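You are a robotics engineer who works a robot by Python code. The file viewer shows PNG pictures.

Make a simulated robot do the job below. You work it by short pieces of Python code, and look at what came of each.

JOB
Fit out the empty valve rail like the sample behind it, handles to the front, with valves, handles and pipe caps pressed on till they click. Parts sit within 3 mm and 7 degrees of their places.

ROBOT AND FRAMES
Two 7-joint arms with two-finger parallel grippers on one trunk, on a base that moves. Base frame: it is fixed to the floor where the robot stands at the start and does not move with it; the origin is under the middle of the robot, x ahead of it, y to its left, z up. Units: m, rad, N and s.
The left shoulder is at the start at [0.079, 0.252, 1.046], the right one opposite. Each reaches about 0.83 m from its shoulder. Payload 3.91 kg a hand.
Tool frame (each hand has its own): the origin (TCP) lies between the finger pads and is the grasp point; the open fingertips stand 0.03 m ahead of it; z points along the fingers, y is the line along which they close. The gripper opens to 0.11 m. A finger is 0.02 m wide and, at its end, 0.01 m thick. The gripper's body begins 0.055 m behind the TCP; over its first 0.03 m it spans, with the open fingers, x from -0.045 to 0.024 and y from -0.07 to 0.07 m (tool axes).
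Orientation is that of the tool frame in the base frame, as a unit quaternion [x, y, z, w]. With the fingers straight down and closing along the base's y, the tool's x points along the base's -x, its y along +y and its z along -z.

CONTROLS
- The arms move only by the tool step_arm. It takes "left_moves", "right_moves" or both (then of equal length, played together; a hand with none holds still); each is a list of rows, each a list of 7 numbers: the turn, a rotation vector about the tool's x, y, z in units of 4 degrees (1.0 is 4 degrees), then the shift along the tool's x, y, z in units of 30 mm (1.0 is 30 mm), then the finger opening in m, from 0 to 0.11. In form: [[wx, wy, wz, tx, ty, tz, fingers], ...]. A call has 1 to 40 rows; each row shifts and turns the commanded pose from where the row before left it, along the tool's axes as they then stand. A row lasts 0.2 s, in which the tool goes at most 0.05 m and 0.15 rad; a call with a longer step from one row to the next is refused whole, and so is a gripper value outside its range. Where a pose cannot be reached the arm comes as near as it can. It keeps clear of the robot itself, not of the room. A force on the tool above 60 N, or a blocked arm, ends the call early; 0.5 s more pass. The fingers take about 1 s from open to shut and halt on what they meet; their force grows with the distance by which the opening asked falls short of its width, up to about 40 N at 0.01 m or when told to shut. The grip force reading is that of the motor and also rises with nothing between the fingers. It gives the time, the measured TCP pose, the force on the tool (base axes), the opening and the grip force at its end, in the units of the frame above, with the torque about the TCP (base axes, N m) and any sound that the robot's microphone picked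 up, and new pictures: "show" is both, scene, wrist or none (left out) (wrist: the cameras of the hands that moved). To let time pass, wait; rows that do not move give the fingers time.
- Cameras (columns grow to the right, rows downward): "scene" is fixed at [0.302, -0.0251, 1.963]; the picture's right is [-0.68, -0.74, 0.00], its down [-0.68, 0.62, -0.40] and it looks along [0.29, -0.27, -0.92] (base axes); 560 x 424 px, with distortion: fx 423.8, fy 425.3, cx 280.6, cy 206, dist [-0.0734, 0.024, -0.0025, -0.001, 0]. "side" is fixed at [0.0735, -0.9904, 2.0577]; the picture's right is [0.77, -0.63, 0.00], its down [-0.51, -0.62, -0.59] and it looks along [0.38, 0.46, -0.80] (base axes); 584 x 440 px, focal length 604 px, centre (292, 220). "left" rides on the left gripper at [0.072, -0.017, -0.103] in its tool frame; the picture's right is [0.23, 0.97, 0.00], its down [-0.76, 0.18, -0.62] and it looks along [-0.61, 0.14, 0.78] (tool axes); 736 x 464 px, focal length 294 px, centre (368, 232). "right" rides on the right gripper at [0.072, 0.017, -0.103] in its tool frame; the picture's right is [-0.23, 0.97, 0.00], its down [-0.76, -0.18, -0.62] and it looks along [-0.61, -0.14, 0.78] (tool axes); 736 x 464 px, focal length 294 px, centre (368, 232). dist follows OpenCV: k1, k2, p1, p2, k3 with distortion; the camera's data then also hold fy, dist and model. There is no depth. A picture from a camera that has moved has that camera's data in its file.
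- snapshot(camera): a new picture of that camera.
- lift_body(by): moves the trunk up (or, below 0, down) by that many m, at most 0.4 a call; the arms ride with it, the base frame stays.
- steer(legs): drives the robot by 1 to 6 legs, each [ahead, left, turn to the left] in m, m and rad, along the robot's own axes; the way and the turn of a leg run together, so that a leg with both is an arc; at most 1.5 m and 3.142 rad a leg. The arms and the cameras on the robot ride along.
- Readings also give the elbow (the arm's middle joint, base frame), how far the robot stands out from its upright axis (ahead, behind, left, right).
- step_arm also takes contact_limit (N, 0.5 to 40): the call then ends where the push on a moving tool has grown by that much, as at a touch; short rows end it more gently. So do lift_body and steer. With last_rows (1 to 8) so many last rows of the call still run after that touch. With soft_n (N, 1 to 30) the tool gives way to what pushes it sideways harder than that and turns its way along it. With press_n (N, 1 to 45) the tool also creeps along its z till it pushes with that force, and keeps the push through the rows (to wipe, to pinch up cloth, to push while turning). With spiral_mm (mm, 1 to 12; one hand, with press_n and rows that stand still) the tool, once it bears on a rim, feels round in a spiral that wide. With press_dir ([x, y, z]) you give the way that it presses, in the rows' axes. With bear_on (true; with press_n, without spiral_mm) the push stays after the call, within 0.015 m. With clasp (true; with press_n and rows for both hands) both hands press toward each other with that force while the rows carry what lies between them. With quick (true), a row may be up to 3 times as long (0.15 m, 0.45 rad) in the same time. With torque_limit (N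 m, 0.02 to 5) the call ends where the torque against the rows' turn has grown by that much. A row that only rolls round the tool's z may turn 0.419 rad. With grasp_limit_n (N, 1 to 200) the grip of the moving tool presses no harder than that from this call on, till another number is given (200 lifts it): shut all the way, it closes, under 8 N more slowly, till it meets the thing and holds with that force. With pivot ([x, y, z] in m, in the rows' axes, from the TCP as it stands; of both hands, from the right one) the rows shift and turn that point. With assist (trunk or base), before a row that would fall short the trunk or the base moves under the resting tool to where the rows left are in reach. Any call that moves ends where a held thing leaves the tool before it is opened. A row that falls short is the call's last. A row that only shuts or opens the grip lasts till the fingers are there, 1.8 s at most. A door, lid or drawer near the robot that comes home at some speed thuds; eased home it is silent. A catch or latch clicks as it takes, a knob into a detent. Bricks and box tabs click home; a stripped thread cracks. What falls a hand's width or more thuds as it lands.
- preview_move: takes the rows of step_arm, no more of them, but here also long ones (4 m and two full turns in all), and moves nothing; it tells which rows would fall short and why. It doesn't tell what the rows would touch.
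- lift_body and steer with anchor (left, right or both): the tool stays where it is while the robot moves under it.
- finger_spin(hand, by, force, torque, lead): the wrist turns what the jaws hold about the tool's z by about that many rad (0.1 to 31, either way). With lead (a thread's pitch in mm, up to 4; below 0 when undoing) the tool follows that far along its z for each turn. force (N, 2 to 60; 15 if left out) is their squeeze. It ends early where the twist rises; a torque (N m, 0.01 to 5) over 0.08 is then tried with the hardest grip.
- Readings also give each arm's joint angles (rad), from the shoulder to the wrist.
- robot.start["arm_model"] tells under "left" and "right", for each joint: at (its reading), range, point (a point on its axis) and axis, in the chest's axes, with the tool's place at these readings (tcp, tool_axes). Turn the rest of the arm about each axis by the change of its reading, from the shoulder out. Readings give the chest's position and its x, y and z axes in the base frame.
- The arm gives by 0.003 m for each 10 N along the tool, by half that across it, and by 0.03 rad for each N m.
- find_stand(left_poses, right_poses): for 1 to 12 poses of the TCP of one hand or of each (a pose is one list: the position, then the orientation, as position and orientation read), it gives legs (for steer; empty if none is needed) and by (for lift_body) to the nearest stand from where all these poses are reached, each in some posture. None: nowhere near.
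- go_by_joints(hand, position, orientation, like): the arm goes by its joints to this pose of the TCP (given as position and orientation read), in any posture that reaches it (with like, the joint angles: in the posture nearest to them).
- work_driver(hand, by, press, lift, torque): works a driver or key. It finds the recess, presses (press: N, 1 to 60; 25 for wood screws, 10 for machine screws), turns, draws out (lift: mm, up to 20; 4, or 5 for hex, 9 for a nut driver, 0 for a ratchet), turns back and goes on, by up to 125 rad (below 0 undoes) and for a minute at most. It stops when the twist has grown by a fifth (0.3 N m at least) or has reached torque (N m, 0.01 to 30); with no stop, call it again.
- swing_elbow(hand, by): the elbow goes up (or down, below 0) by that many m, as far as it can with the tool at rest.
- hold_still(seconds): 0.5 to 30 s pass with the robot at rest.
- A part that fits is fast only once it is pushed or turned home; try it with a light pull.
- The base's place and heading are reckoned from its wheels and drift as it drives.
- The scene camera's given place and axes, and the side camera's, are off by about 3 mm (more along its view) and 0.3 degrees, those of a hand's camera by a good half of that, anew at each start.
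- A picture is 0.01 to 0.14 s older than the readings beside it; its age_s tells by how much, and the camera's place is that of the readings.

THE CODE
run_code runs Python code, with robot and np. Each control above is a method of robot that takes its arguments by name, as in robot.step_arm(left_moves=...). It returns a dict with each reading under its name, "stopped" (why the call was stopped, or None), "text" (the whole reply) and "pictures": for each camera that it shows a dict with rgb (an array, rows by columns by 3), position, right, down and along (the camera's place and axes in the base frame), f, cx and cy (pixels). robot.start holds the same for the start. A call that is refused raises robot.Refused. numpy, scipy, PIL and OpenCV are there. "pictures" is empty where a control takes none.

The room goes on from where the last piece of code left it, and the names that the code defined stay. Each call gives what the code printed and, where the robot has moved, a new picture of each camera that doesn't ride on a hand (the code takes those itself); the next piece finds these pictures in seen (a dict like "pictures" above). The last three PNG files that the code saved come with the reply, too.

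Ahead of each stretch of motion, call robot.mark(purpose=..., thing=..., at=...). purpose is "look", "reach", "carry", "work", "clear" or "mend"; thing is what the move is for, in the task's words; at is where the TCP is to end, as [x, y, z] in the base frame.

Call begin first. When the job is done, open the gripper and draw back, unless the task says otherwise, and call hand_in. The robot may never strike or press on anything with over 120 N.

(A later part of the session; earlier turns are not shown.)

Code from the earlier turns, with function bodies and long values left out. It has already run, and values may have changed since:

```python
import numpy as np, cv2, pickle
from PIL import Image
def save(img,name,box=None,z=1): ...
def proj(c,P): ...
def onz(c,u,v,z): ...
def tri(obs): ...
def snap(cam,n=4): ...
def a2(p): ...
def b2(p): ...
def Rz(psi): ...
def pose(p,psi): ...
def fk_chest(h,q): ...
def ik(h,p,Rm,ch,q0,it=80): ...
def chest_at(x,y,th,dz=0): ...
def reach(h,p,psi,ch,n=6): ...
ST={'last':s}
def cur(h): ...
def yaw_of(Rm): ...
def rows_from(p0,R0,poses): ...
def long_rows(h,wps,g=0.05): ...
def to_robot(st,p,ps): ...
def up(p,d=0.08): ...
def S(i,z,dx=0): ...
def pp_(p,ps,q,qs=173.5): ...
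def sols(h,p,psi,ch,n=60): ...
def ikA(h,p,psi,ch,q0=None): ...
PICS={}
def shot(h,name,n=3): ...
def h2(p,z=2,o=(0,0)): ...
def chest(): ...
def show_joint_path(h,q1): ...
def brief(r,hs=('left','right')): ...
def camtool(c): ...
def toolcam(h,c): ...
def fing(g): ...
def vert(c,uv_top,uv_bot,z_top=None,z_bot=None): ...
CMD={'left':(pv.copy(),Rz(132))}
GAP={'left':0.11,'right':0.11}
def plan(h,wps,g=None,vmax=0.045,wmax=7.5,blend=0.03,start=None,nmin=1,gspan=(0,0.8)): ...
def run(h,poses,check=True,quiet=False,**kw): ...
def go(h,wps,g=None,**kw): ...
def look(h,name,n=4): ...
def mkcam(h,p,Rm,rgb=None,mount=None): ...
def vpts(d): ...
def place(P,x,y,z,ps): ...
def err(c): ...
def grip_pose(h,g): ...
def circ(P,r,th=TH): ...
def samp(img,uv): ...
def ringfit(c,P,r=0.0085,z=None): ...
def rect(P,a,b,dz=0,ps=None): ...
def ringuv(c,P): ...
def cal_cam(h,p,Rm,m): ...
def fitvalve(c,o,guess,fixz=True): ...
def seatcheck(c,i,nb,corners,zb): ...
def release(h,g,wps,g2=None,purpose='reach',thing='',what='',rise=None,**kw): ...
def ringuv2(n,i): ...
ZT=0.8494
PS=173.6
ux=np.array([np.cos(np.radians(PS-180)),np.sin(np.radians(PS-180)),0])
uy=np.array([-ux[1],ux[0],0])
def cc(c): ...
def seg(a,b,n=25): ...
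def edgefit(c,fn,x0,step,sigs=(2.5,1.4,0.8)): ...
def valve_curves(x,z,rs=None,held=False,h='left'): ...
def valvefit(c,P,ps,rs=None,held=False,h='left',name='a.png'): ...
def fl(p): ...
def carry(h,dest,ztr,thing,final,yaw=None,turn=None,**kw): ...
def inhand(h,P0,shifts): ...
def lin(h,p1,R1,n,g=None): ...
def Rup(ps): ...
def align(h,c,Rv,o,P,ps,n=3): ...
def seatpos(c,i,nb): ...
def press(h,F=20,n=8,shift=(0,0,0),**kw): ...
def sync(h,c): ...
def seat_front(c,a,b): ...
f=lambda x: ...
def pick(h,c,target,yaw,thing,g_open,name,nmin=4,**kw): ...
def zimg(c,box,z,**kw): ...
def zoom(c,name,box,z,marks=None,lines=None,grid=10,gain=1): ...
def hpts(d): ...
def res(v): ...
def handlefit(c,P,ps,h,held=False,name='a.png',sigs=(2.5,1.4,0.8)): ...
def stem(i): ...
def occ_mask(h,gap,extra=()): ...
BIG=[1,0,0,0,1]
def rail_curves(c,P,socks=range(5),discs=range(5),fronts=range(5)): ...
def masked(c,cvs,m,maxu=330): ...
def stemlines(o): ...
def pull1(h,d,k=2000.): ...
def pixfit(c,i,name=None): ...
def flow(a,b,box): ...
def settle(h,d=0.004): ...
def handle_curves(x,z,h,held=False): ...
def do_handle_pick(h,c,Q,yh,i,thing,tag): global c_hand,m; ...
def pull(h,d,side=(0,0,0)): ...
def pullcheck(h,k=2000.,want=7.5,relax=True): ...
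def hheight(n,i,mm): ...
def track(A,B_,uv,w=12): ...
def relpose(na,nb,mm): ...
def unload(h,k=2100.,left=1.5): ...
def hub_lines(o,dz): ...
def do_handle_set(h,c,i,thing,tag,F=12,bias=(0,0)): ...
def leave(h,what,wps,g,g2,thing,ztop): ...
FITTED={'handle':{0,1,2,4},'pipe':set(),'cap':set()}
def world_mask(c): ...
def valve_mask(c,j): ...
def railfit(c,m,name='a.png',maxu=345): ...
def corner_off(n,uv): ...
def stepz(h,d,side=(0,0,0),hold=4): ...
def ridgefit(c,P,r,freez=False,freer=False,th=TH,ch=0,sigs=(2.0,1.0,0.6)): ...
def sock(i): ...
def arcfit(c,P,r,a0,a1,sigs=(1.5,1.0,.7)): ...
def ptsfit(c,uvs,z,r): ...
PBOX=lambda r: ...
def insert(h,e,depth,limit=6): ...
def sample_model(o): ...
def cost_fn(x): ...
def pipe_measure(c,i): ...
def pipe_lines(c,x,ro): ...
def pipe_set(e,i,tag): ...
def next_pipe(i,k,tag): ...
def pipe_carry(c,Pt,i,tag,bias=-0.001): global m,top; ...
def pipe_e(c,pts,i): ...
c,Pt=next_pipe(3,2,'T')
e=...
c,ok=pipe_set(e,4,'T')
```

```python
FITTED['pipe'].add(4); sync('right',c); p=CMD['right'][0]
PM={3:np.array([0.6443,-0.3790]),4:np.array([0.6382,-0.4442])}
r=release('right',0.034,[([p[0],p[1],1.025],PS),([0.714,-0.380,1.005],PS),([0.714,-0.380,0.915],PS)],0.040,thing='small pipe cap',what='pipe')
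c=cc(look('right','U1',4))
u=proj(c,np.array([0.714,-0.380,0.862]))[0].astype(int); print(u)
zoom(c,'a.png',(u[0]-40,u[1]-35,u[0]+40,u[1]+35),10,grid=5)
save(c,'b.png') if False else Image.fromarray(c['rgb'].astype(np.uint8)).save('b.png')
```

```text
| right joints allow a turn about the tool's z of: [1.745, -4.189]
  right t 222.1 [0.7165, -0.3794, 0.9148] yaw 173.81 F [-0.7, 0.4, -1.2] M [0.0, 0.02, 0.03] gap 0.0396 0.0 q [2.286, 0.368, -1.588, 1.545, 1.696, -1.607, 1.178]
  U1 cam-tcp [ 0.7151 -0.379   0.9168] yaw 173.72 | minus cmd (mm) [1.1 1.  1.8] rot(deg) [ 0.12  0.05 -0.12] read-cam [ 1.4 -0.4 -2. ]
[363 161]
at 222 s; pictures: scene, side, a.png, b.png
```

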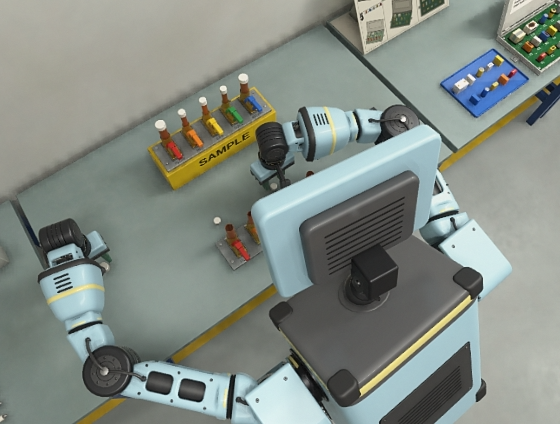

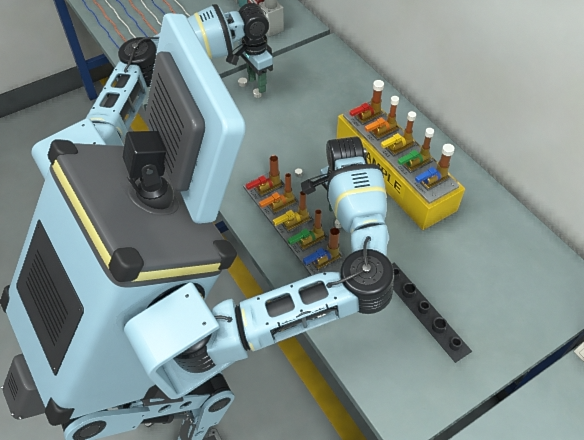

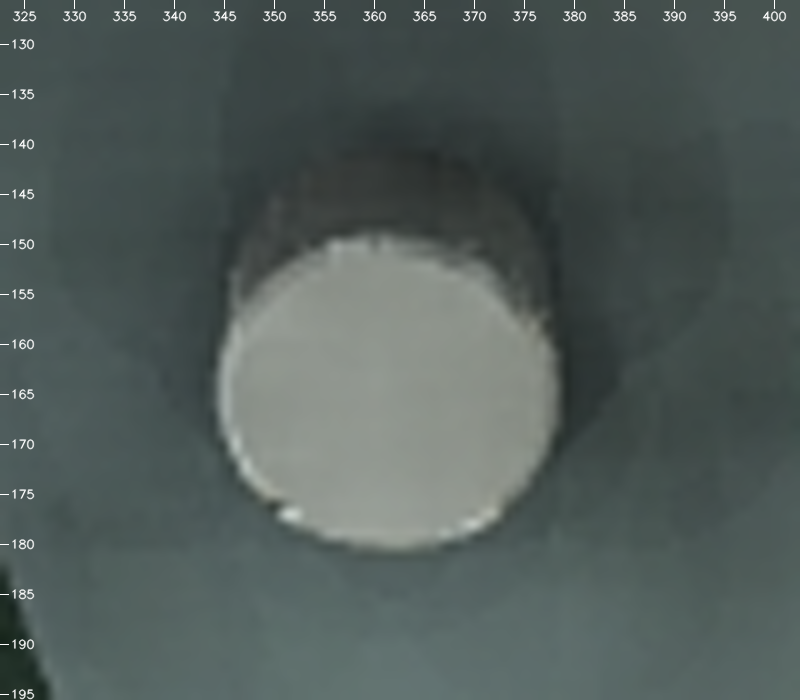

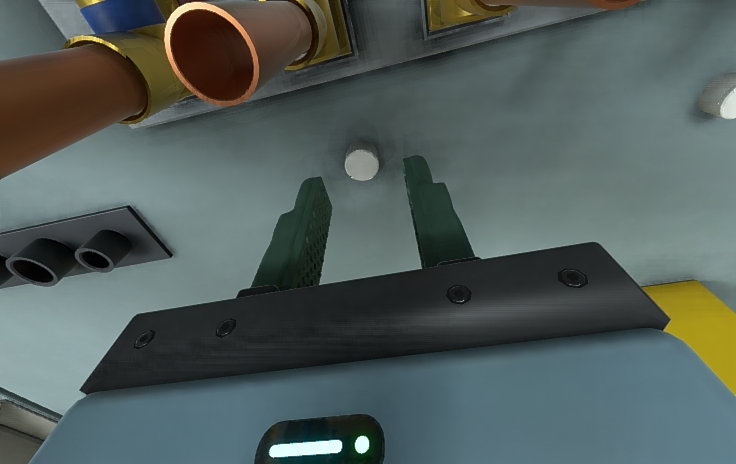

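```python
from scipy.optimize import least_squares
top_pts=[(344.3,164),(361,180.3),(378.6,165),(360,149),(349,175.3),(373,176.3)]
bot_pts=[(361,140.3),(351,143.5),(372,144)]
def capfit(c,top_pts,bot_pts,x0,zb=ZT):
    def f(x):
        return [np.linalg.norm(onz(c,u,v,zb+x[3])[:2]-x[:2])-x[2] for u,v in top_pts]+[np.linalg.norm(onz(c,u,v,zb)[:2]-x[:2])-x[2] for u,v in bot_pts]
    s=least_squares(f,x0); return s.x,(s.fun*1000).round(2)
print(capfit(c,top_pts,bot_pts,[0.714,-0.38,.0105,.012]))
# pipe 3 mouth
P,l,sc=ridgefit(c,np.r_[PM[3],0.9612],.0069); print(P,sc)
zoom(c,'a.png',(150,0,280,120),6,lines=[circ(P,.0075)])
cl=cc(PICS['CA1']); u=proj(cl,np.array([0.8476,0.1255,0.862]))[0].astype(int)
zoom(cl,'b.png',(u[0]-40,u[1]-40,u[0]+40,u[1]+35),10,grid=5)
```

```text
(array([ 0.7157, -0.3818,  0.0097,  0.0126]), array([-0.02, -0.06,  0.13, -0.08, -0.02,  0.01, -0.07,  0.19, -0.09]))
[ 0.6458 -0.3801  0.9612] 14.807621583706554
at 222 s; pictures: a.png, b.png
```

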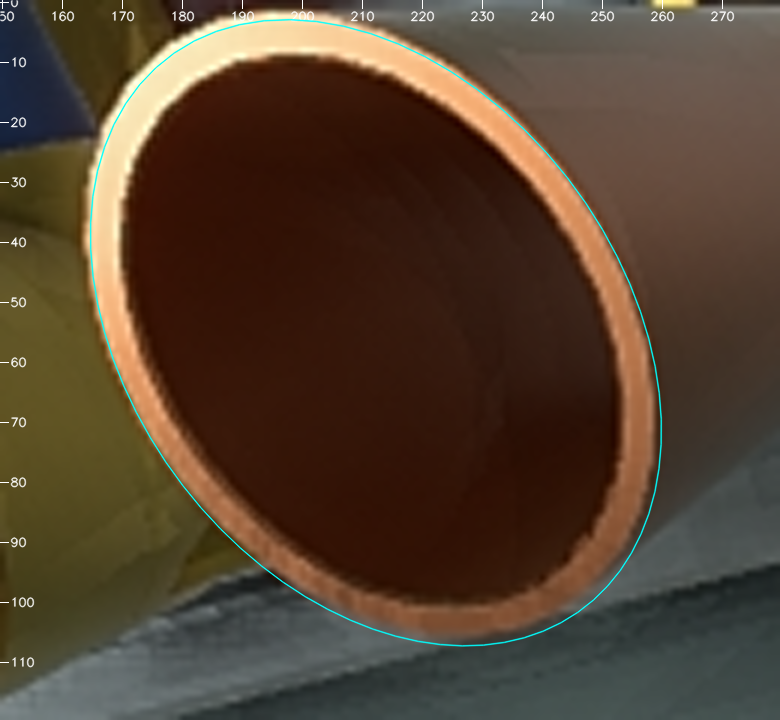

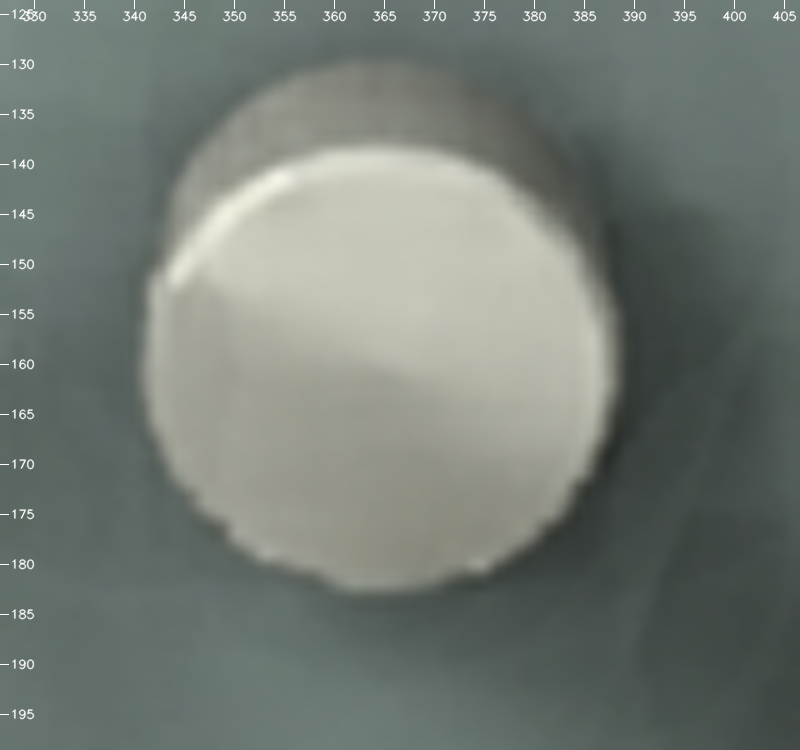

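```python
Pc=np.array([0.7157,-0.3818]); sync('right',c)
c=pick('right',c,[Pc[0],Pc[1],0.8822],PS,'small pipe cap',0.034,'U2')
u=proj(c,np.r_[Pc,0.862])[0].astype(int); print(u)
zoom(c,'a.png',(u[0]-45,u[1]-40,u[0]+45,u[1]+35),10,grid=5,lines=[circ(np.r_[Pc,0.862],.0097),circ(np.r_[Pc,ZT],.0097)])
Image.fromarray(c['rgb'].astype(np.uint8)).save('b.png')
```

```text
| right joints allow a turn about the tool's z of: [1.745, -4.189]
  right t 223.8 [0.7148, -0.3837, 0.8795] yaw 173.46 F [0.2, 0.1, 0.1] M [0.01, 0.0, 0.0] gap 0.0182 40.1 q [2.229, 0.384, -1.611, 1.566, 1.644, -1.562, 1.19]
  U2 cam-tcp [ 0.7148 -0.3825  0.8816] yaw 173.29 | minus cmd (mm) [-0.9 -0.7 -0.6] rot(deg) [ 0.1  -0.01  0.2 ] read-cam [-0.  -1.2 -2.1]
[368 197]
at 224 s; pictures: scene, side, a.png, b.png
```

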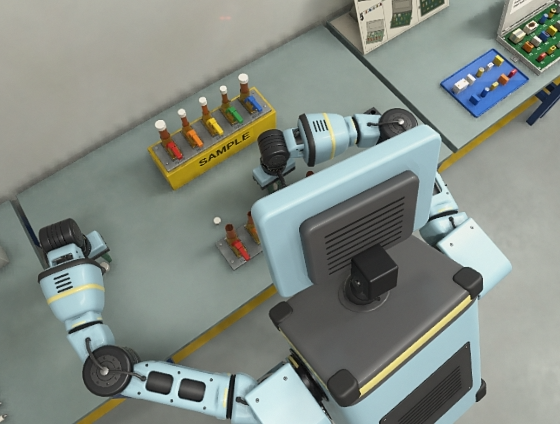

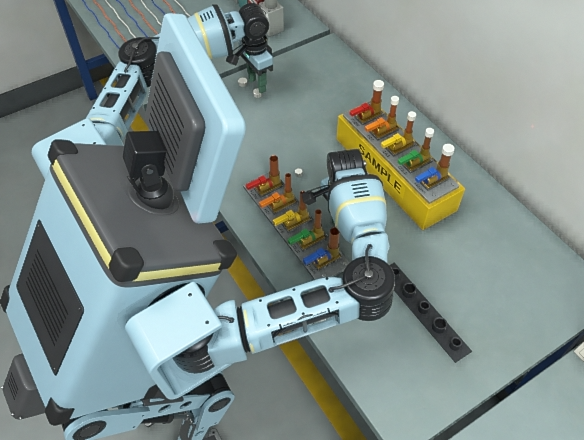

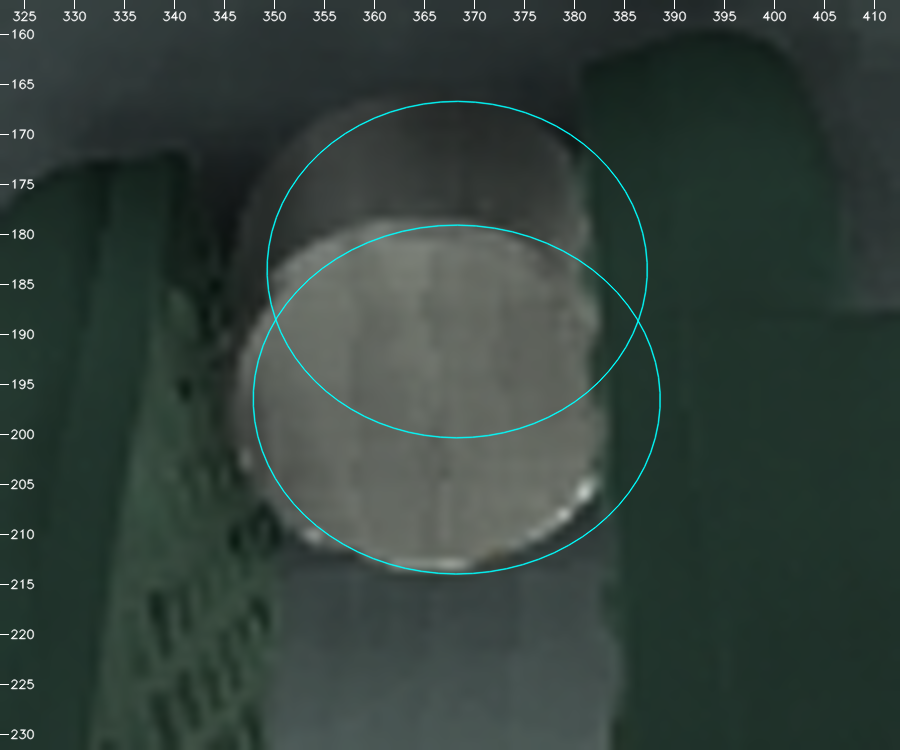

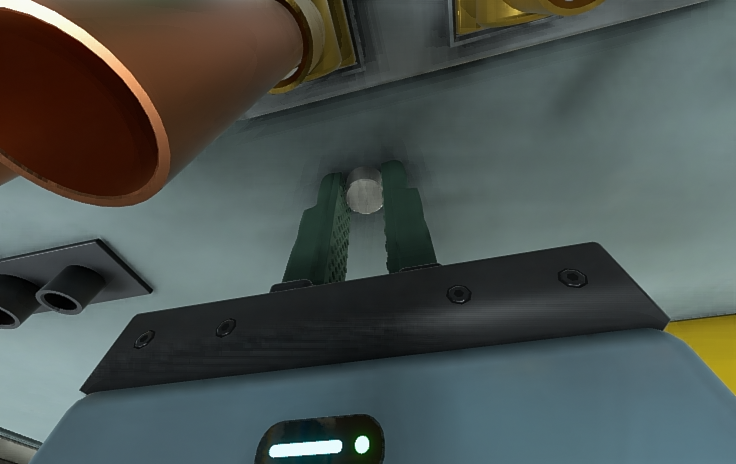

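```python
P,res=ptsfit(c,[(345.7,197),(365,213.8),(363,178.2),(381.3,207),(353.3,210.8),(351,183.5)],0.862,.0097); print(P,res)
cb=c['R'].T@(np.r_[P[:2],ZT]-c['p']); print('cap bottom in tool',cb*1000)
ZM=0.961
def mouth(i): return np.r_[(sock(i)+ux*0.0005)[:2],ZM]
print([mouth(i) for i in range(5)])
cb[1]=0.0
d=mouth(2)-Rz(PS)@cb
carry('right',d+[0,0,0.017],1.022,'small pipe cap',d-[0,0,0.010])
c=cc(look('right','U3',4))
pb=c['p']+c['R']@cb
u=proj(c,mouth(2))[0].astype(int); print(u)
zoom(c,'a.png',(u[0]-40,u[1]-40,u[0]+40,u[1]+50),10,grid=5,lines=[circ(mouth(2),.0075),circ(pb,.0097),circ(pb+[0,0,.0126],.0097)])
zoom(c,'b.png',(u[0]-40,u[1]-40,u[0]+40,u[1]+50),10,grid=5)
```

```text
[ 0.7151 -0.383   0.862 ] [-0.31  0.12  0.29 -0.05  0.32  0.07]
cap bottom in tool [-0.2655  0.1889 31.1699]
[array([ 0.6676, -0.1857,  0.961 ]), array([ 0.6603, -0.2503,  0.961 ]), array([ 0.6531, -0.3149,  0.961 ]), array([ 0.6458, -0.3794,  0.961 ]), array([ 0.6386, -0.444 ,  0.961 ])]
  | right joints allow a turn about the tool's z of: [1.92, -4.363]
  right t 226.0 [0.6502, -0.3142, 1.0062] yaw 173.93 F [0.5, 0.4, 0.1] M [0.0, -0.03, -0.01] gap 0.0182 39.5 q [2.412, 0.258, -1.466, 1.634, 1.845, -1.726, 1.41]
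  U3 cam-tcp [ 0.6513 -0.3129  1.0085] yaw 173.77 | minus cmd (mm) [-1.5  1.9 -0.7] rot(deg) [ 0.13  0.11 -0.17] read-cam [-1.1 -1.3 -2.3]
[364 174]
at 226 s; pictures: scene, side, a.png, b.png
```

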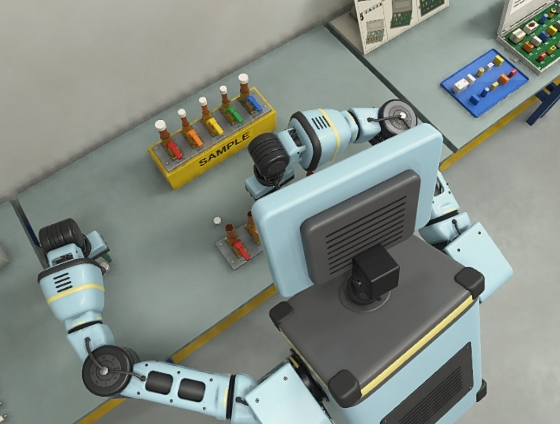

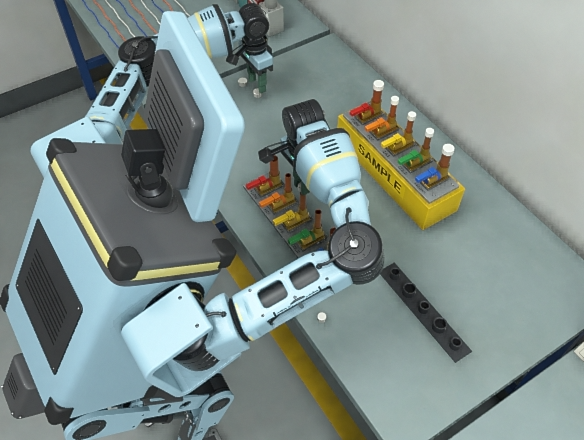

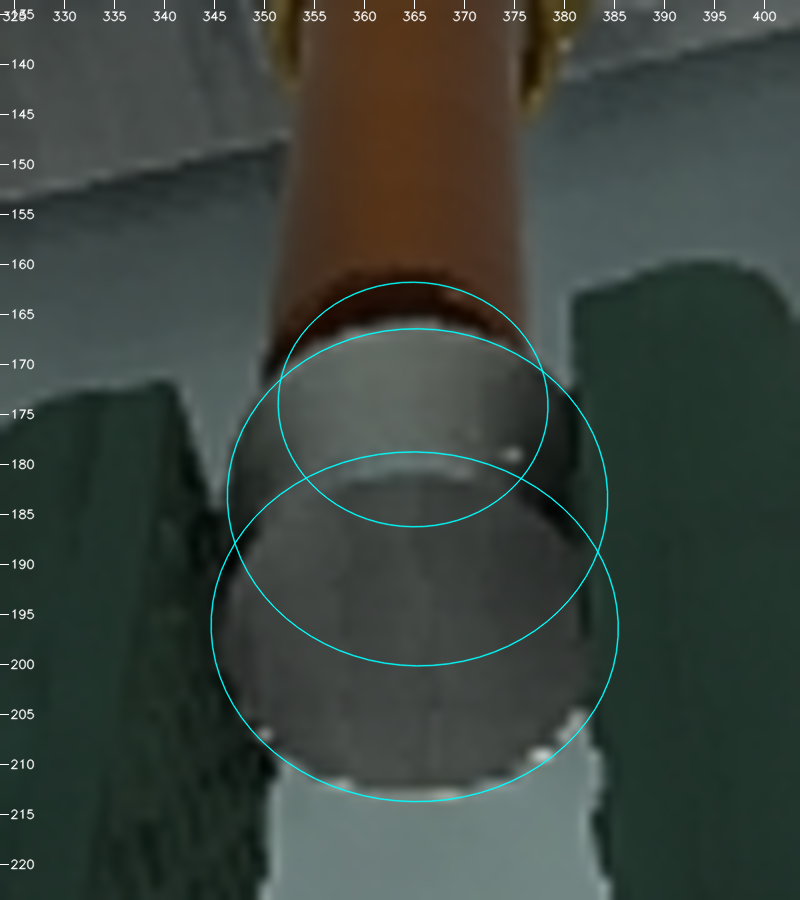

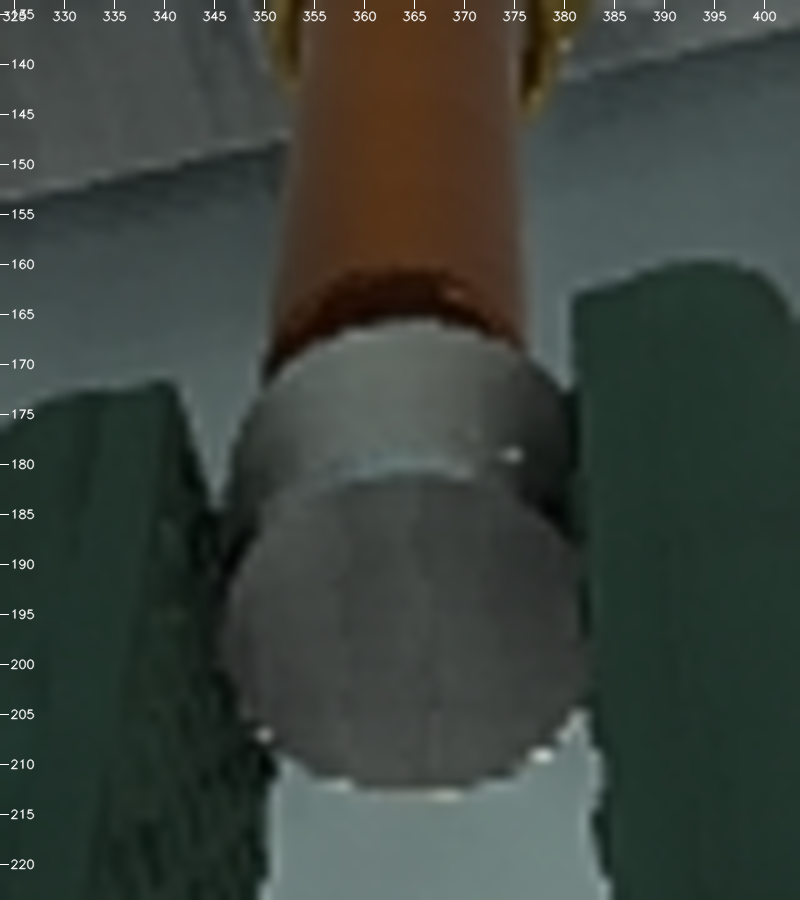

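```python
Image.fromarray(c['rgb'].astype(np.uint8)).save('b.png')
L=[];Q={}
for i in (0,1,3,4):
    ro=.0110 if BIG[i] else .0075
    P,r_,sc=ridgefit(c,mouth(i)-ux*0.001,ro-.0005); Q[i]=P; print(i,P,sc,((P-mouth(i))@ux*1000).round(2),((P-mouth(i))@uy*1000).round(2)); L.append(circ(P,ro))
print(np.linalg.norm(Q[1]-Q[3])/2,np.linalg.norm(Q[0]-Q[4])/4)
P2,res=ptsfit(c,[(364,160.5),(356,162.7),(371,162.5),(351.8,167.5)],ZM,.0065); print(P2,res,((P2-mouth(2))@ux*1000).round(2),((P2-mouth(2))@uy*1000).round(2))
ims=[]
for i in (4,3,1,0):
    u=proj(c,Q[i])[0].astype(int); ims.append(zimg(c,(u[0]-35,u[1]-30,u[0]+35,u[1]+30),5,lines=L,grid=0))
Image.fromarray(np.hstack(ims)).save('a.png')
pbm,res=ptsfit(c,[(365,165.7),(356,167.8),(374,167.7),(349.5,173),(379.7,172.5)],pb[2],.0097); print(pb,pbm,res)
```

```text
0 [ 0.6665 -0.1862  0.961 ] 9.937035333867403 -1.03 -0.69
1 [ 0.6597 -0.2503  0.961 ] 14.175070029294766 -0.61 -0.13
3 [ 0.6444 -0.3792  0.961 ] 14.055811265509625 -1.44 0.1
4 [ 0.6373 -0.4439  0.961 ] 16.794070907887857 -1.31 -0.01
0.06488379139541443 0.06482841118578579
[ 0.6511 -0.315   0.961 ] [-0.13 -0.09  0.19  0.18] -1.99 -0.38
[ 0.651  -0.3137  0.9762] [ 0.6506 -0.3137  0.9762] [ 0.07 -0.02  0.09 -0.07 -0.14]
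at 226 s; pictures: b.png, a.png
```

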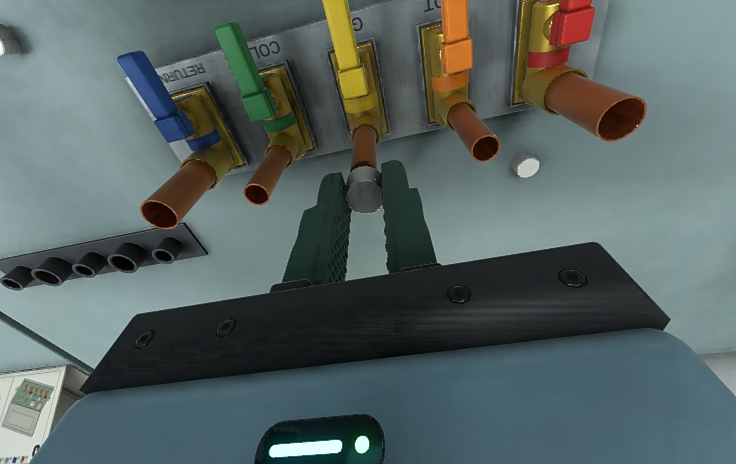

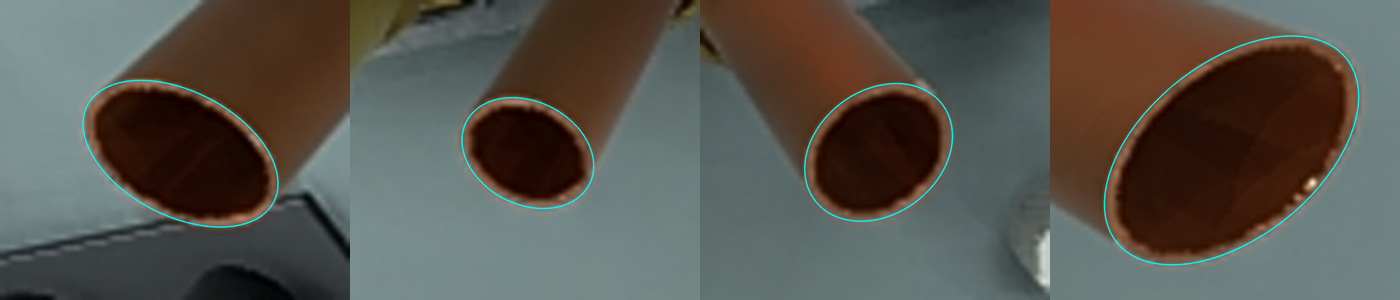

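```python
e=np.array([0.6515-0.6507,-0.3149+0.3137,-0.011])
robot.mark(purpose='work',thing='small pipe cap',at=fl(c['p']+e-[0,0,0.015]))
go('right',[(CMD['right'][0]+e,PS)],nmin=3,quiet=True)
c=cc(look('right','U4',3))
pb=c['p']+c['R']@cb; print('cap bottom',pb)
for i in (1,3,0,4):
    ro=.0110 if BIG[i] else .0075
    P,r_,sc=ridgefit(c,Q[i],ro-.0005); print(i,P,sc,((P-Q[i])*1000).round(2))
u=proj(c,mouth(2))[0].astype(int)
zoom(c,'a.png',(u[0]-40,u[1]-50,u[0]+40,u[1]+40),10,grid=5,lines=[circ([0.6515,-0.3149,z],.0075) for z in (0.961,0.95,0.93)]+[circ(pb,.0097)])
```

```text
U4 cam-tcp [ 0.653  -0.3157  0.9988] yaw 173.79 | minus cmd (mm) [-0.6  0.4  0.6] rot(deg) [ 0.1   0.04 -0.19] read-cam [ 2. -1. -3.]
cap bottom [ 0.6543 -0.3163  0.9661]
1 [ 0.6608 -0.2507  0.961 ] 13.53795431709744 [ 1.04 -0.41  0.  ]
3 [ 0.6453 -0.3794  0.961 ] 14.257894357926387 [ 0.89 -0.22  0.  ]
0 [ 0.6676 -0.1868  0.961 ] 9.458485095090632 [ 1.14 -0.52  0.  ]
4 [ 0.6381 -0.4439  0.961 ] 18.838585279549648 [0.78 0.05 0.  ]
at 227 s; pictures: scene, side, a.png
```

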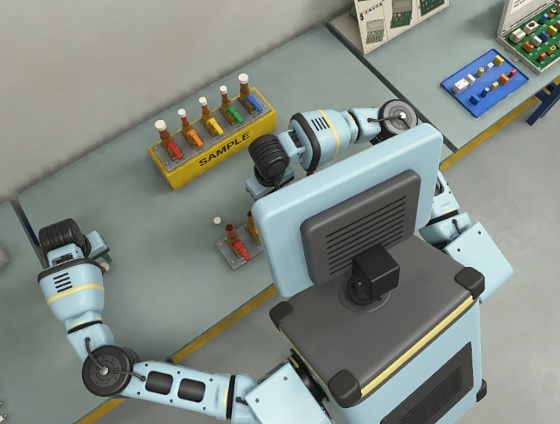

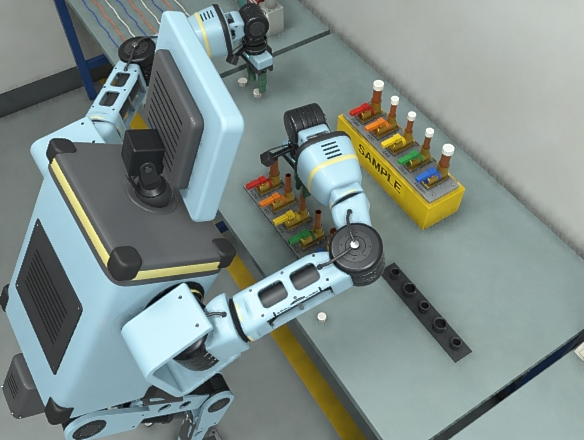

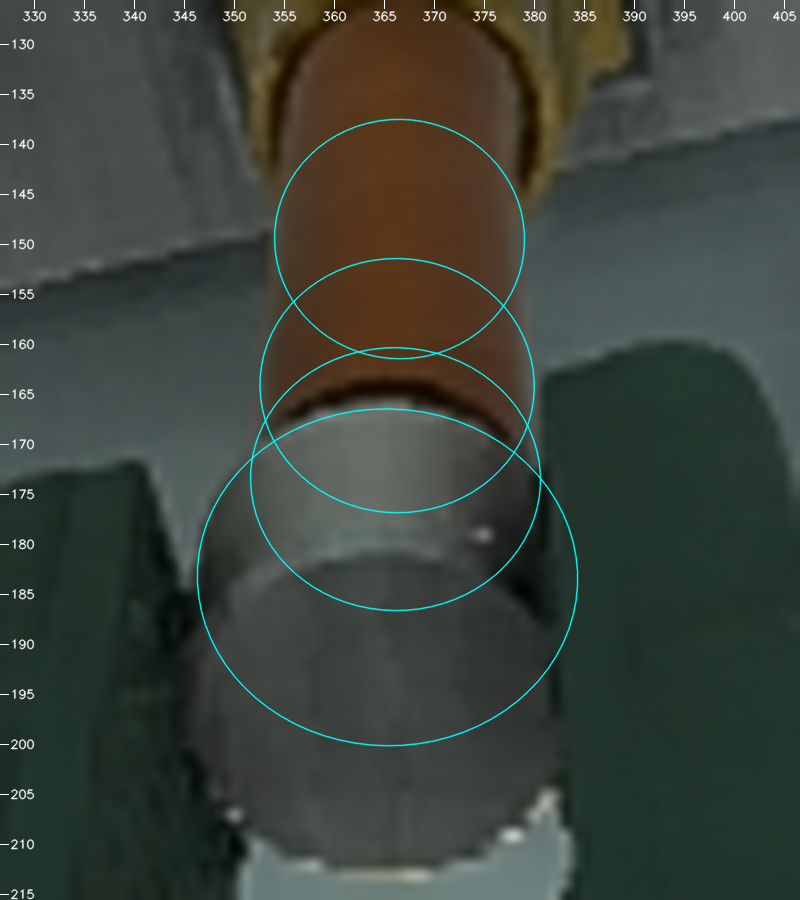

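```python
P2,res=ptsfit(c,[(365,163.6),(358.5,165.2),(372,165.2),(354.5,168.3),(377,169.2)],ZM,.0065); print(P2,res)
pbm,res=ptsfit(c,[(365,165.7),(356,167.8),(374,167.7),(349.5,173),(379.7,172.5)],pb[2],.0097); print(pb,pbm,res)
print(P2-pbm)
```

```text
[ 0.652  -0.3154  0.961 ] [-0.16 -0.01 -0.09  0.22  0.26]
[ 0.6543 -0.3163  0.9661] [ 0.6539 -0.3163  0.9661] [ 0.07 -0.02  0.09 -0.07 -0.14]
[-0.0019  0.0009 -0.0051]
at 227 s; pictures: none, as the robot has not moved
```

```python
def cap_on(h,e,gap,limit=7):
    p,Rm=CMD[h]; q=p+np.r_[e[:2],0]
    zs=[0.001,0.002]+list(np.arange(0.004,gap+0.0151,0.002))
    r=run(h,[(q-[0,0,z],Rm,GAP[h]) for z in zs],contact_limit=limit)
    CMD[h]=(np.r_[q[:2],r[h+'_position'][2]],Rm); return r
r=cap_on('right',np.array([-0.0015,0.0009]),0.005)
c=cc(look('right','U5',4)); pb=c['p']+c['R']@cb; print('cap bottom',pb,'depth %.1f'%((ZM-pb[2])*1000))
for i in (1,3,0,4):
    ro=.0110 if BIG[i] else .0075
    P,r_,sc=ridgefit(c,Q[i],ro-.0005); print(i,P,sc,((P-Q[i])*1000).round(2))
u=proj(c,pb)[0].astype(int)
zoom(c,'a.png',(u[0]-40,u[1]-50,u[0]+40,u[1]+40),10,grid=5,lines=[circ(pb,.0097)])
```

```text
STOPPED: stopped in row 11 (right hand): the force on the tool changed by as much as was asked; the commanded pose now lies on the row's line, as far along as the tool got
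  | right joints allow a turn about the tool's z of: [1.571, -4.363] / heard: snap / stopped in row 11 (right hand): the force on the tool changed by as much as was asked; the commanded pose now lies on the row's line, as far along as the tool got
  right t 230.0 [0.6503, -0.3158, 0.9814] yaw 173.81 F [1.0, 0.8, 0.1] M [0.09, -0.07, 0.0] gap 0.0182 39.9 q [2.381, 0.278, -1.503, 1.677, 1.806, -1.674, 1.424]
  U5 cam-tcp [ 0.6507 -0.3152  0.9821] yaw 173.66 | minus cmd (mm) [-1.4 -0.1  0.7] rot(deg) [-0.16 -0.34 -0.06] read-cam [-0.4 -0.6 -0.7]
cap bottom [ 0.651  -0.3155  0.9506] depth 10.4
1 [ 0.6604 -0.25    0.961 ] 13.39742158193719 [0.66 0.29 0.  ]
3 [ 0.6446 -0.3796  0.961 ] 12.93682218817726 [ 0.13 -0.46  0.  ]
0 [ 0.6674 -0.1856  0.961 ] 10.53024380415939 [0.9  0.68 0.  ]
4 [ 0.6373 -0.4444  0.961 ] 20.756899435929473 [-0.04 -0.49  0.  ]
at 230 s; pictures: scene, side, a.png
```

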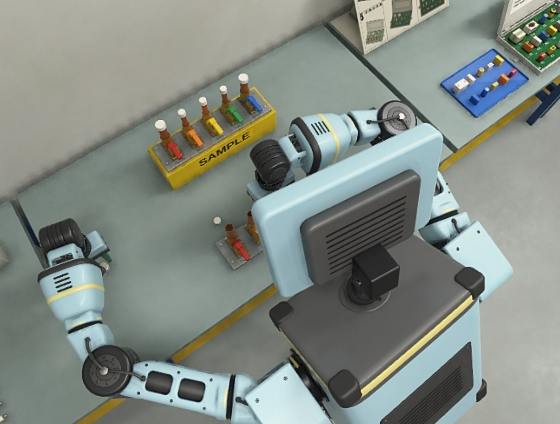

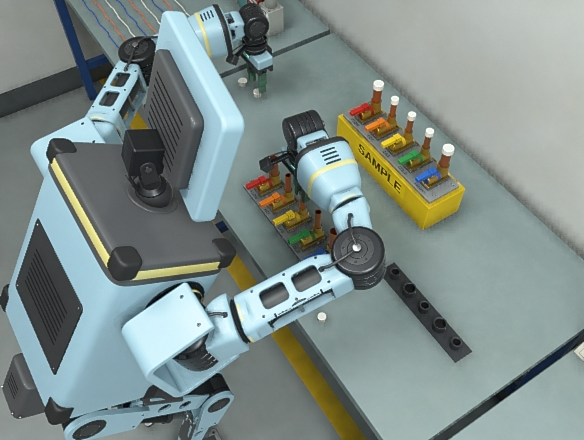

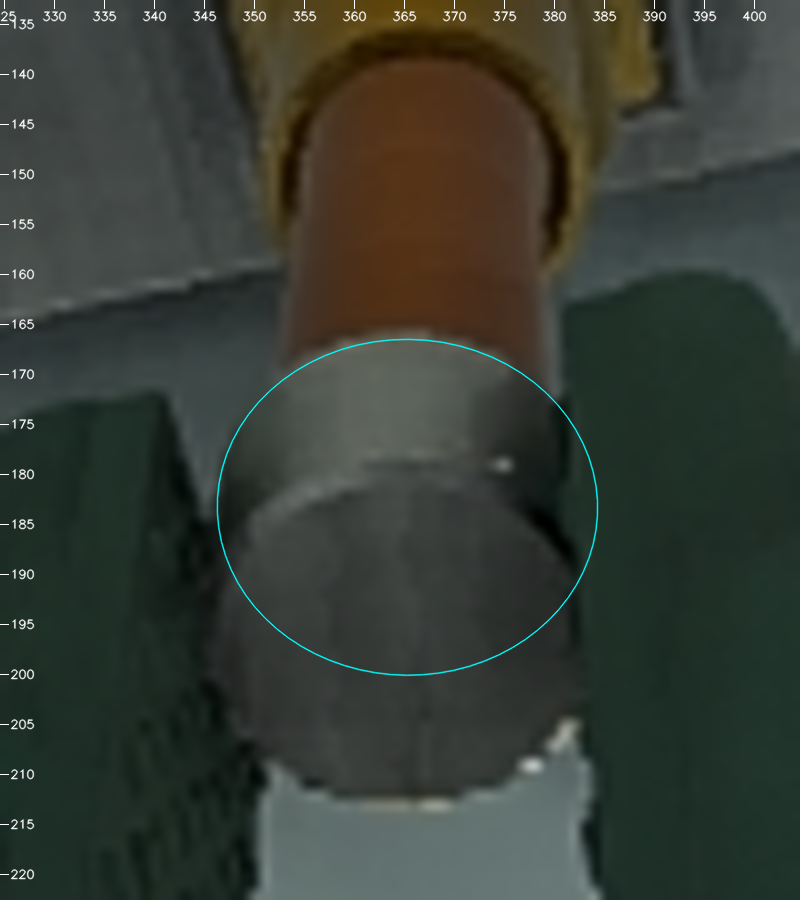

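```python
FITTED['cap'].add(2); p=CMD['right'][0]
r=release('right',0.034,[([p[0],p[1],1.03],PS),([0.513,-0.549,1.0],PS),([0.513,-0.549,0.915],PS)],0.040,thing='small pipe cap',what='pipe cap')
c=cc(look('right','V1',4))
def cap_find(c,P0,rc,name='a.png',hc=0.0126):
    x,sc=edgefit(c,lambda x:[circ([x[0],x[1],ZT+hc],rc)],P0[:2],[.001,.001],(4,2.5,1.4,.8))
    P=np.r_[x,ZT+hc]; u=proj(c,P)[0].astype(int); print('cap',P,sc)
    zoom(c,name,(u[0]-40,u[1]-38,u[0]+40,u[1]+35),7,grid=5,lines=[circ(P,rc),circ(np.r_[x,ZT],rc,np.radians(np.linspace(100,250,30)))]); return P
Pc=cap_find(c,np.array([0.513,-0.549]),.0097)
```

```text
| right joints allow a turn about the tool's z of: [1.745, -4.189]
  right t 233.3 [0.5111, -0.5503, 0.9137] yaw 173.81 F [-0.3, 0.1, -0.1] M [0.01, 0.0, -0.02] gap 0.0403 0.0 q [2.236, 1.166, -1.471, 2.412, 1.737, -1.665, 1.258]
  V1 cam-tcp [ 0.5109 -0.5495  0.9143] yaw 173.80 | minus cmd (mm) [-2.1 -0.5 -0.7] rot(deg) [-0.05  0.23 -0.2 ] read-cam [ 0.2 -0.8 -0.6]
cap [ 0.5143 -0.5501  0.862 ] 6.140384450553441
at 233 s; pictures: scene, side, a.png
```

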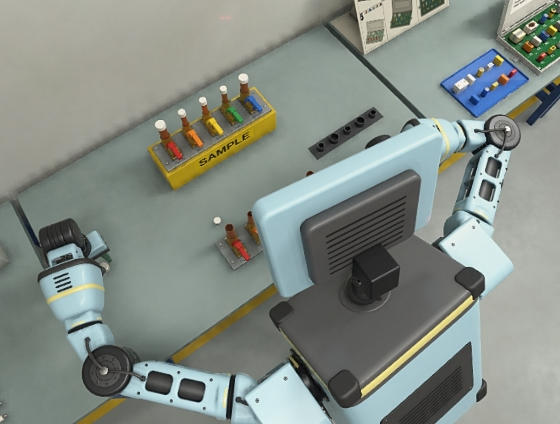

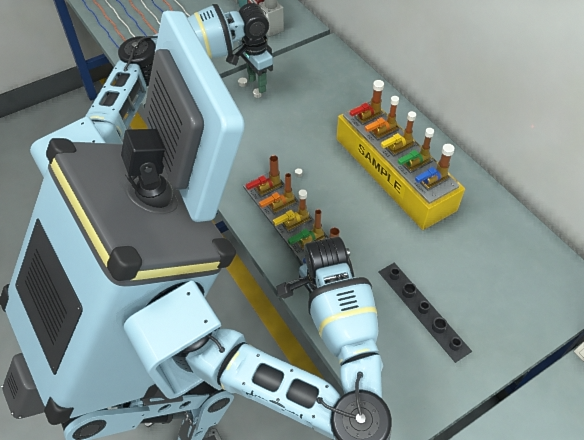

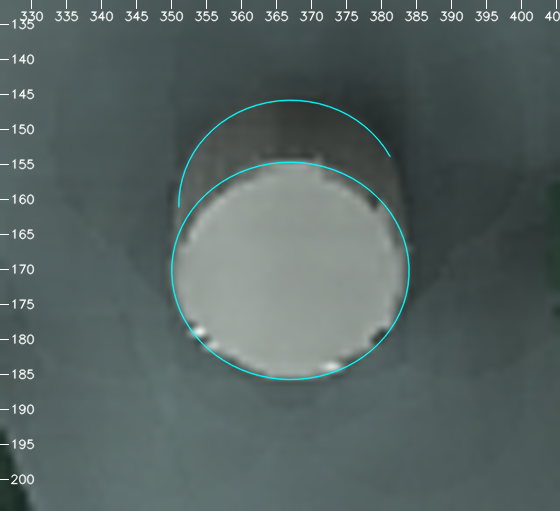

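```python
def cap_carry(h,c,Pc,i,tag,hov=0.011,via=None,hc=0.0126):
    global cb
    big=BIG[i]; thing='large pipe cap' if big else 'small pipe cap'; rc=RC[big]
    sync(h,c)
    c=pick(h,c,[Pc[0],Pc[1],0.8822],PS,thing,2*rc+0.015,tag+'2')
    g=ST['last'][h+'_finger_gap']; assert abs(g-2*rc)<0.003
    th=np.radians(np.linspace(-50,35,30)) if h=='right' else np.radians(np.linspace(-45,40,30)); P0=np.r_[(c['p']+c['R']@[0,0,0.02])[:2],ZT+hc]
    x,_=edgefit(c,lambda x:[circ(P0+ux*x[0],rc,th)],[0],[.0006],(2,1.5,1,.7)); cb=c['R'].T@(P0+ux*x[0]-[0,0,hc]-c['p']); print('cap bottom in tool',cb*1000)
    d=MO[i]-Rz(PS)@cb
    carry(h,d+[0,0,hov],1.028,thing,d-[0,0,0.010])
    return cc(look(h,tag+'3',4))
def cap_measure(c,i,others):
    big=BIG[i]; rc=RC[big]; pb=c['p']+c['R']@cb; D=[]
    for j in others:
        ro=.0110 if BIG[j] else .0075
        P,r_,sc=ridgefit(c,MO[j],ro-.0005); print(' pipe',j,P,round(sc,1),((P-MO[j])*1000).round(2)); D.append(P-MO[j])
    M=MO[i]+(np.mean(D,0) if D else 0); ro=.0110 if big else .0075
    pb2,l=arcfit(c,pb,rc,125,225); print('cap bottom',pb,pb2,'mouth',M,'e',((M-pb2)*1000).round(2),'cam-cmd',((c['p']-c['cmd'][0])*1000).round(1))
    u=proj(c,pb)[0].astype(int); b=(u[0]-35,u[1]-45,u[0]+35,u[1]+20)
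    Image.fromarray(np.hstack([zimg(c,b,10,grid=5,gain=1.4),zimg(c,b,10,grid=0,gain=1.4,lines=[l,circ(M,ro-.001),circ(M-[0,0,.02],ro)])])).save('a.png')
    return M,pb2
RC={0:.0097,1:.0132}
MO={0:np.array([0.6670,-0.1860,ZM]),1:np.array([0.6602,-0.2503,ZM]),2:np.array([0.6521,-0.3151,ZM]),3:np.array([0.6448,-0.3794,ZM]),4:np.array([0.6376,-0.4440,ZM])}
c=cap_carry('right',c,Pc,3,'V'); M,pb2=cap_measure(c,3,[4,1])
```

```text
| right joints allow a turn about the tool's z of: [1.745, -4.189]
  right t 234.9 [0.5145, -0.5508, 0.8806] yaw 173.35 F [0.5, 0.3, -0.5] M [0.01, 0.01, -0.03] gap 0.0182 40.2 q [2.157, 1.166, -1.511, 2.416, 1.628, -1.616, 1.262]
  V2 cam-tcp [ 0.515  -0.5486  0.8828] yaw 173.32 | minus cmd (mm) [0.8 1.5 0.6] rot(deg) [ 0.07 -0.07  0.09] read-cam [-0.5 -2.2 -2.2]
cap bottom in tool [-0.0977  0.0161 32.3076]
  | right joints allow a turn about the tool's z of: [1.92, -4.363]
  right t 237.6 [0.6466, -0.3799, 1.0022] yaw 173.81 F [-0.4, -0.2, -0.2] M [0.01, 0.01, -0.02] gap 0.0182 39.9 q [2.443, 0.447, -1.492, 1.758, 1.871, -1.717, 1.346]
  V3 cam-tcp [ 0.6447 -0.3791  1.0041] yaw 173.74 | minus cmd (mm) [-0.   0.3 -0.2] rot(deg) [-0.05 -0.09 -0.14] read-cam [ 1.9 -0.8 -1.9]
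 pipe 4 [ 0.6373 -0.445   0.961 ] 12.9 [-0.33 -0.99  0.  ]
 pipe 1 [ 0.6598 -0.2511  0.961 ] 10.8 [-0.37 -0.79  0.  ]
Traceback (most recent call last):
  File "code119", line 24, in <module>
    c=cap_carry('right',c,Pc,3,'V'); M,pb2=cap_measure(c,3,[4,1])
                                           ~~~~~~~~~~~^^^^^^^^^^^
  File "code119", line 18, in cap_measure
    pb2,l=arcfit(c,pb,rc,125,225); print('cap bottom',pb,pb2,'mouth',M,'e',((M-pb2)*1000).round(2),'cam-cmd',((c['p']-c['cmd'][0])*1000).round(1))
                                                                                                                      ~^^^^^^^
KeyError: 'cmd'
at 238 s; pictures: scene, side
```

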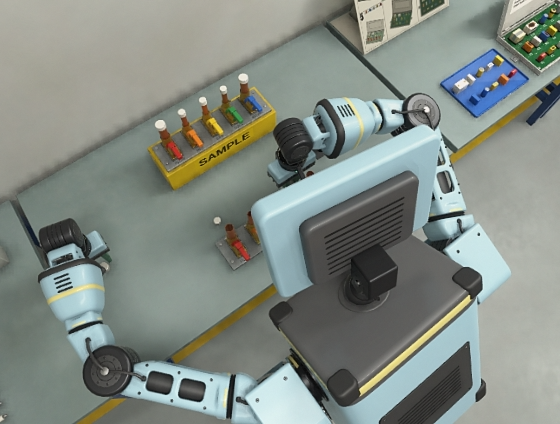

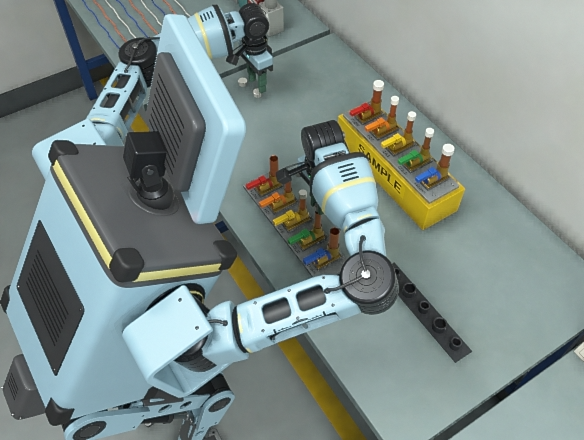

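```python
def cap_measure(c,i,others):
    big=BIG[i]; rc=RC[big]; pb=c['p']+c['R']@cb; D=[]
    for j in others:
        ro=.0110 if BIG[j] else .0075
        P,r_,sc=ridgefit(c,MO[j],ro-.0005); print(' pipe',j,P,round(sc,1),((P-MO[j])*1000).round(2)); D.append(P-MO[j])
    M=MO[i]+(np.mean(D,0) if D else 0); ro=.0110 if big else .0075
    pb2,l=arcfit(c,pb,rc,125,225); print('cap bottom',pb,pb2,'mouth',M,'e',((M-pb2)*1000).round(2))
    u=proj(c,pb)[0].astype(int); b=(u[0]-35,u[1]-45,u[0]+35,u[1]+20)
    Image.fromarray(np.hstack([zimg(c,b,10,grid=5,gain=1.4),zimg(c,b,10,grid=0,gain=1.4,lines=[l,circ(M,ro-.001),circ(M-[0,0,.02],ro)])])).save('a.png')
    return M,pb2
M,pb2=cap_measure(c,3,[4,1])
```

```text
pipe 4 [ 0.6373 -0.445   0.961 ] 12.9 [-0.33 -0.99  0.  ]
 pipe 1 [ 0.6598 -0.2511  0.961 ] 10.8 [-0.37 -0.79  0.  ]
cap bottom [ 0.6458 -0.3795  0.9708] [ 0.6453 -0.3795  0.9708] mouth [ 0.6445 -0.3803  0.961 ] e [-0.82 -0.8  -9.84]
at 238 s; pictures: a.png
```

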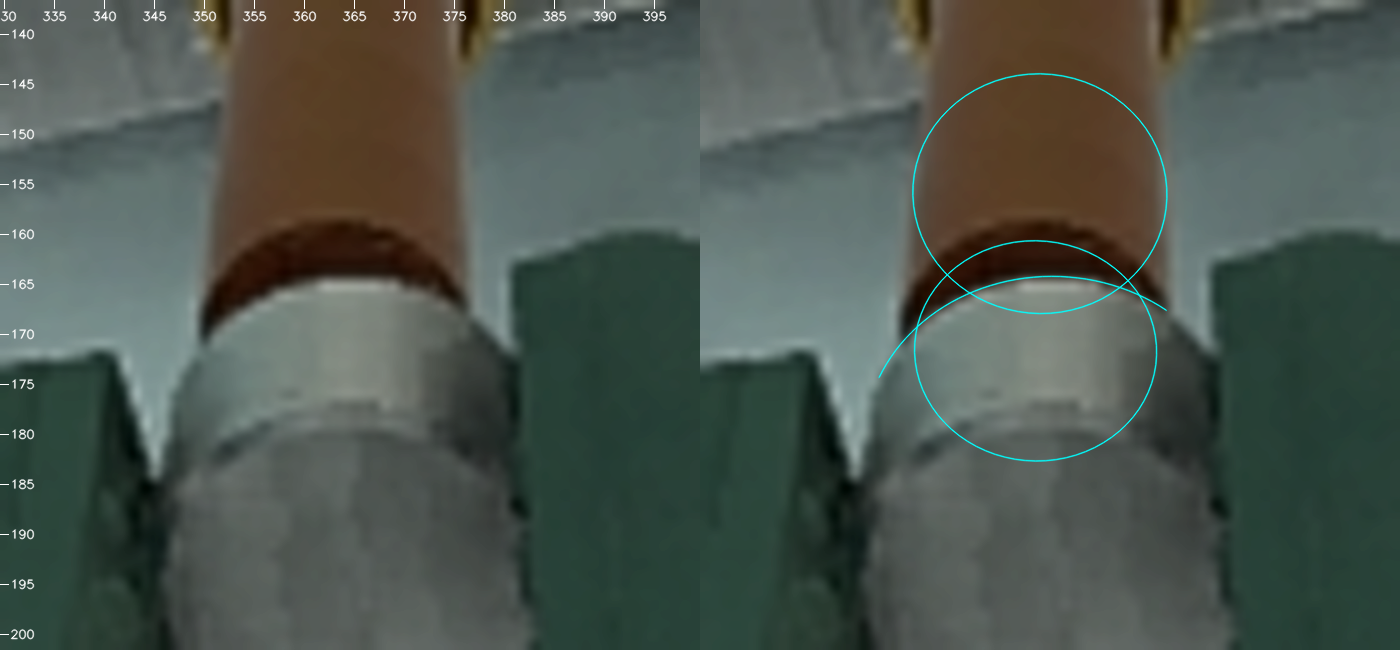

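```python
def cap_on(h,e,gap,big,limit=7):
    p,Rm=CMD[h]; q=p+np.r_[e[:2],0]
    robot.mark(purpose='work',thing='large pipe cap' if big else 'small pipe cap',at=fl(q-[0,0,gap+0.010]))
    zs=list(np.linspace(0,gap-0.001,4)[1:])+list(np.arange(gap+0.001,gap+0.0171,0.002))
    r=run(h,[(q-[0,0,z],Rm,GAP[h]) for z in zs],contact_limit=limit)
    CMD[h]=(np.r_[q[:2],r[h+'_position'][2]],Rm); return r
def cap_check(h,tag,big):
    c=cc(look(h,tag+'5',4)); pb=c['p']+c['R']@cb; print('cap bottom',pb,'depth %.1f'%((ZM-pb[2])*1000))
    u=proj(c,pb)[0].astype(int); zoom(c,'a.png',(u[0]-45,u[1]-55,u[0]+45,u[1]+45),7,grid=5,lines=[circ(pb,RC[big])]); return c
r=cap_on('right',np.array([-0.0007,-0.0009]),0.0098,0); c=cap_check('right','V',0)
```

```text
STOPPED: stopped in row 12 (right hand): the force on the tool changed by as much as was asked; the commanded pose now lies on the row's line, as far along as the tool got
  | right joints allow a turn about the tool's z of: [1.92, -4.363] / heard: snap / stopped in row 12 (right hand): the force on the tool changed by as much as was asked; the commanded pose now lies on the row's line, as far along as the tool got
  right t 240.7 [0.6452, -0.3801, 0.9817] yaw 173.81 F [0.5, 0.6, 0.5] M [0.03, -0.07, 0.01] gap 0.0182 40.5 q [2.407, 0.457, -1.506, 1.791, 1.834, -1.691, 1.358]
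  V5 cam-tcp [ 0.6456 -0.3791  0.9815] yaw 173.73 | minus cmd (mm) [ 1.6  1.2 -0.2] rot(deg) [ 0.05 -0.06 -0.13] read-cam [-0.4 -1.   0.2]
cap bottom [ 0.6455 -0.3796  0.9493] depth 11.7
at 241 s; pictures: scene, side, a.png
```

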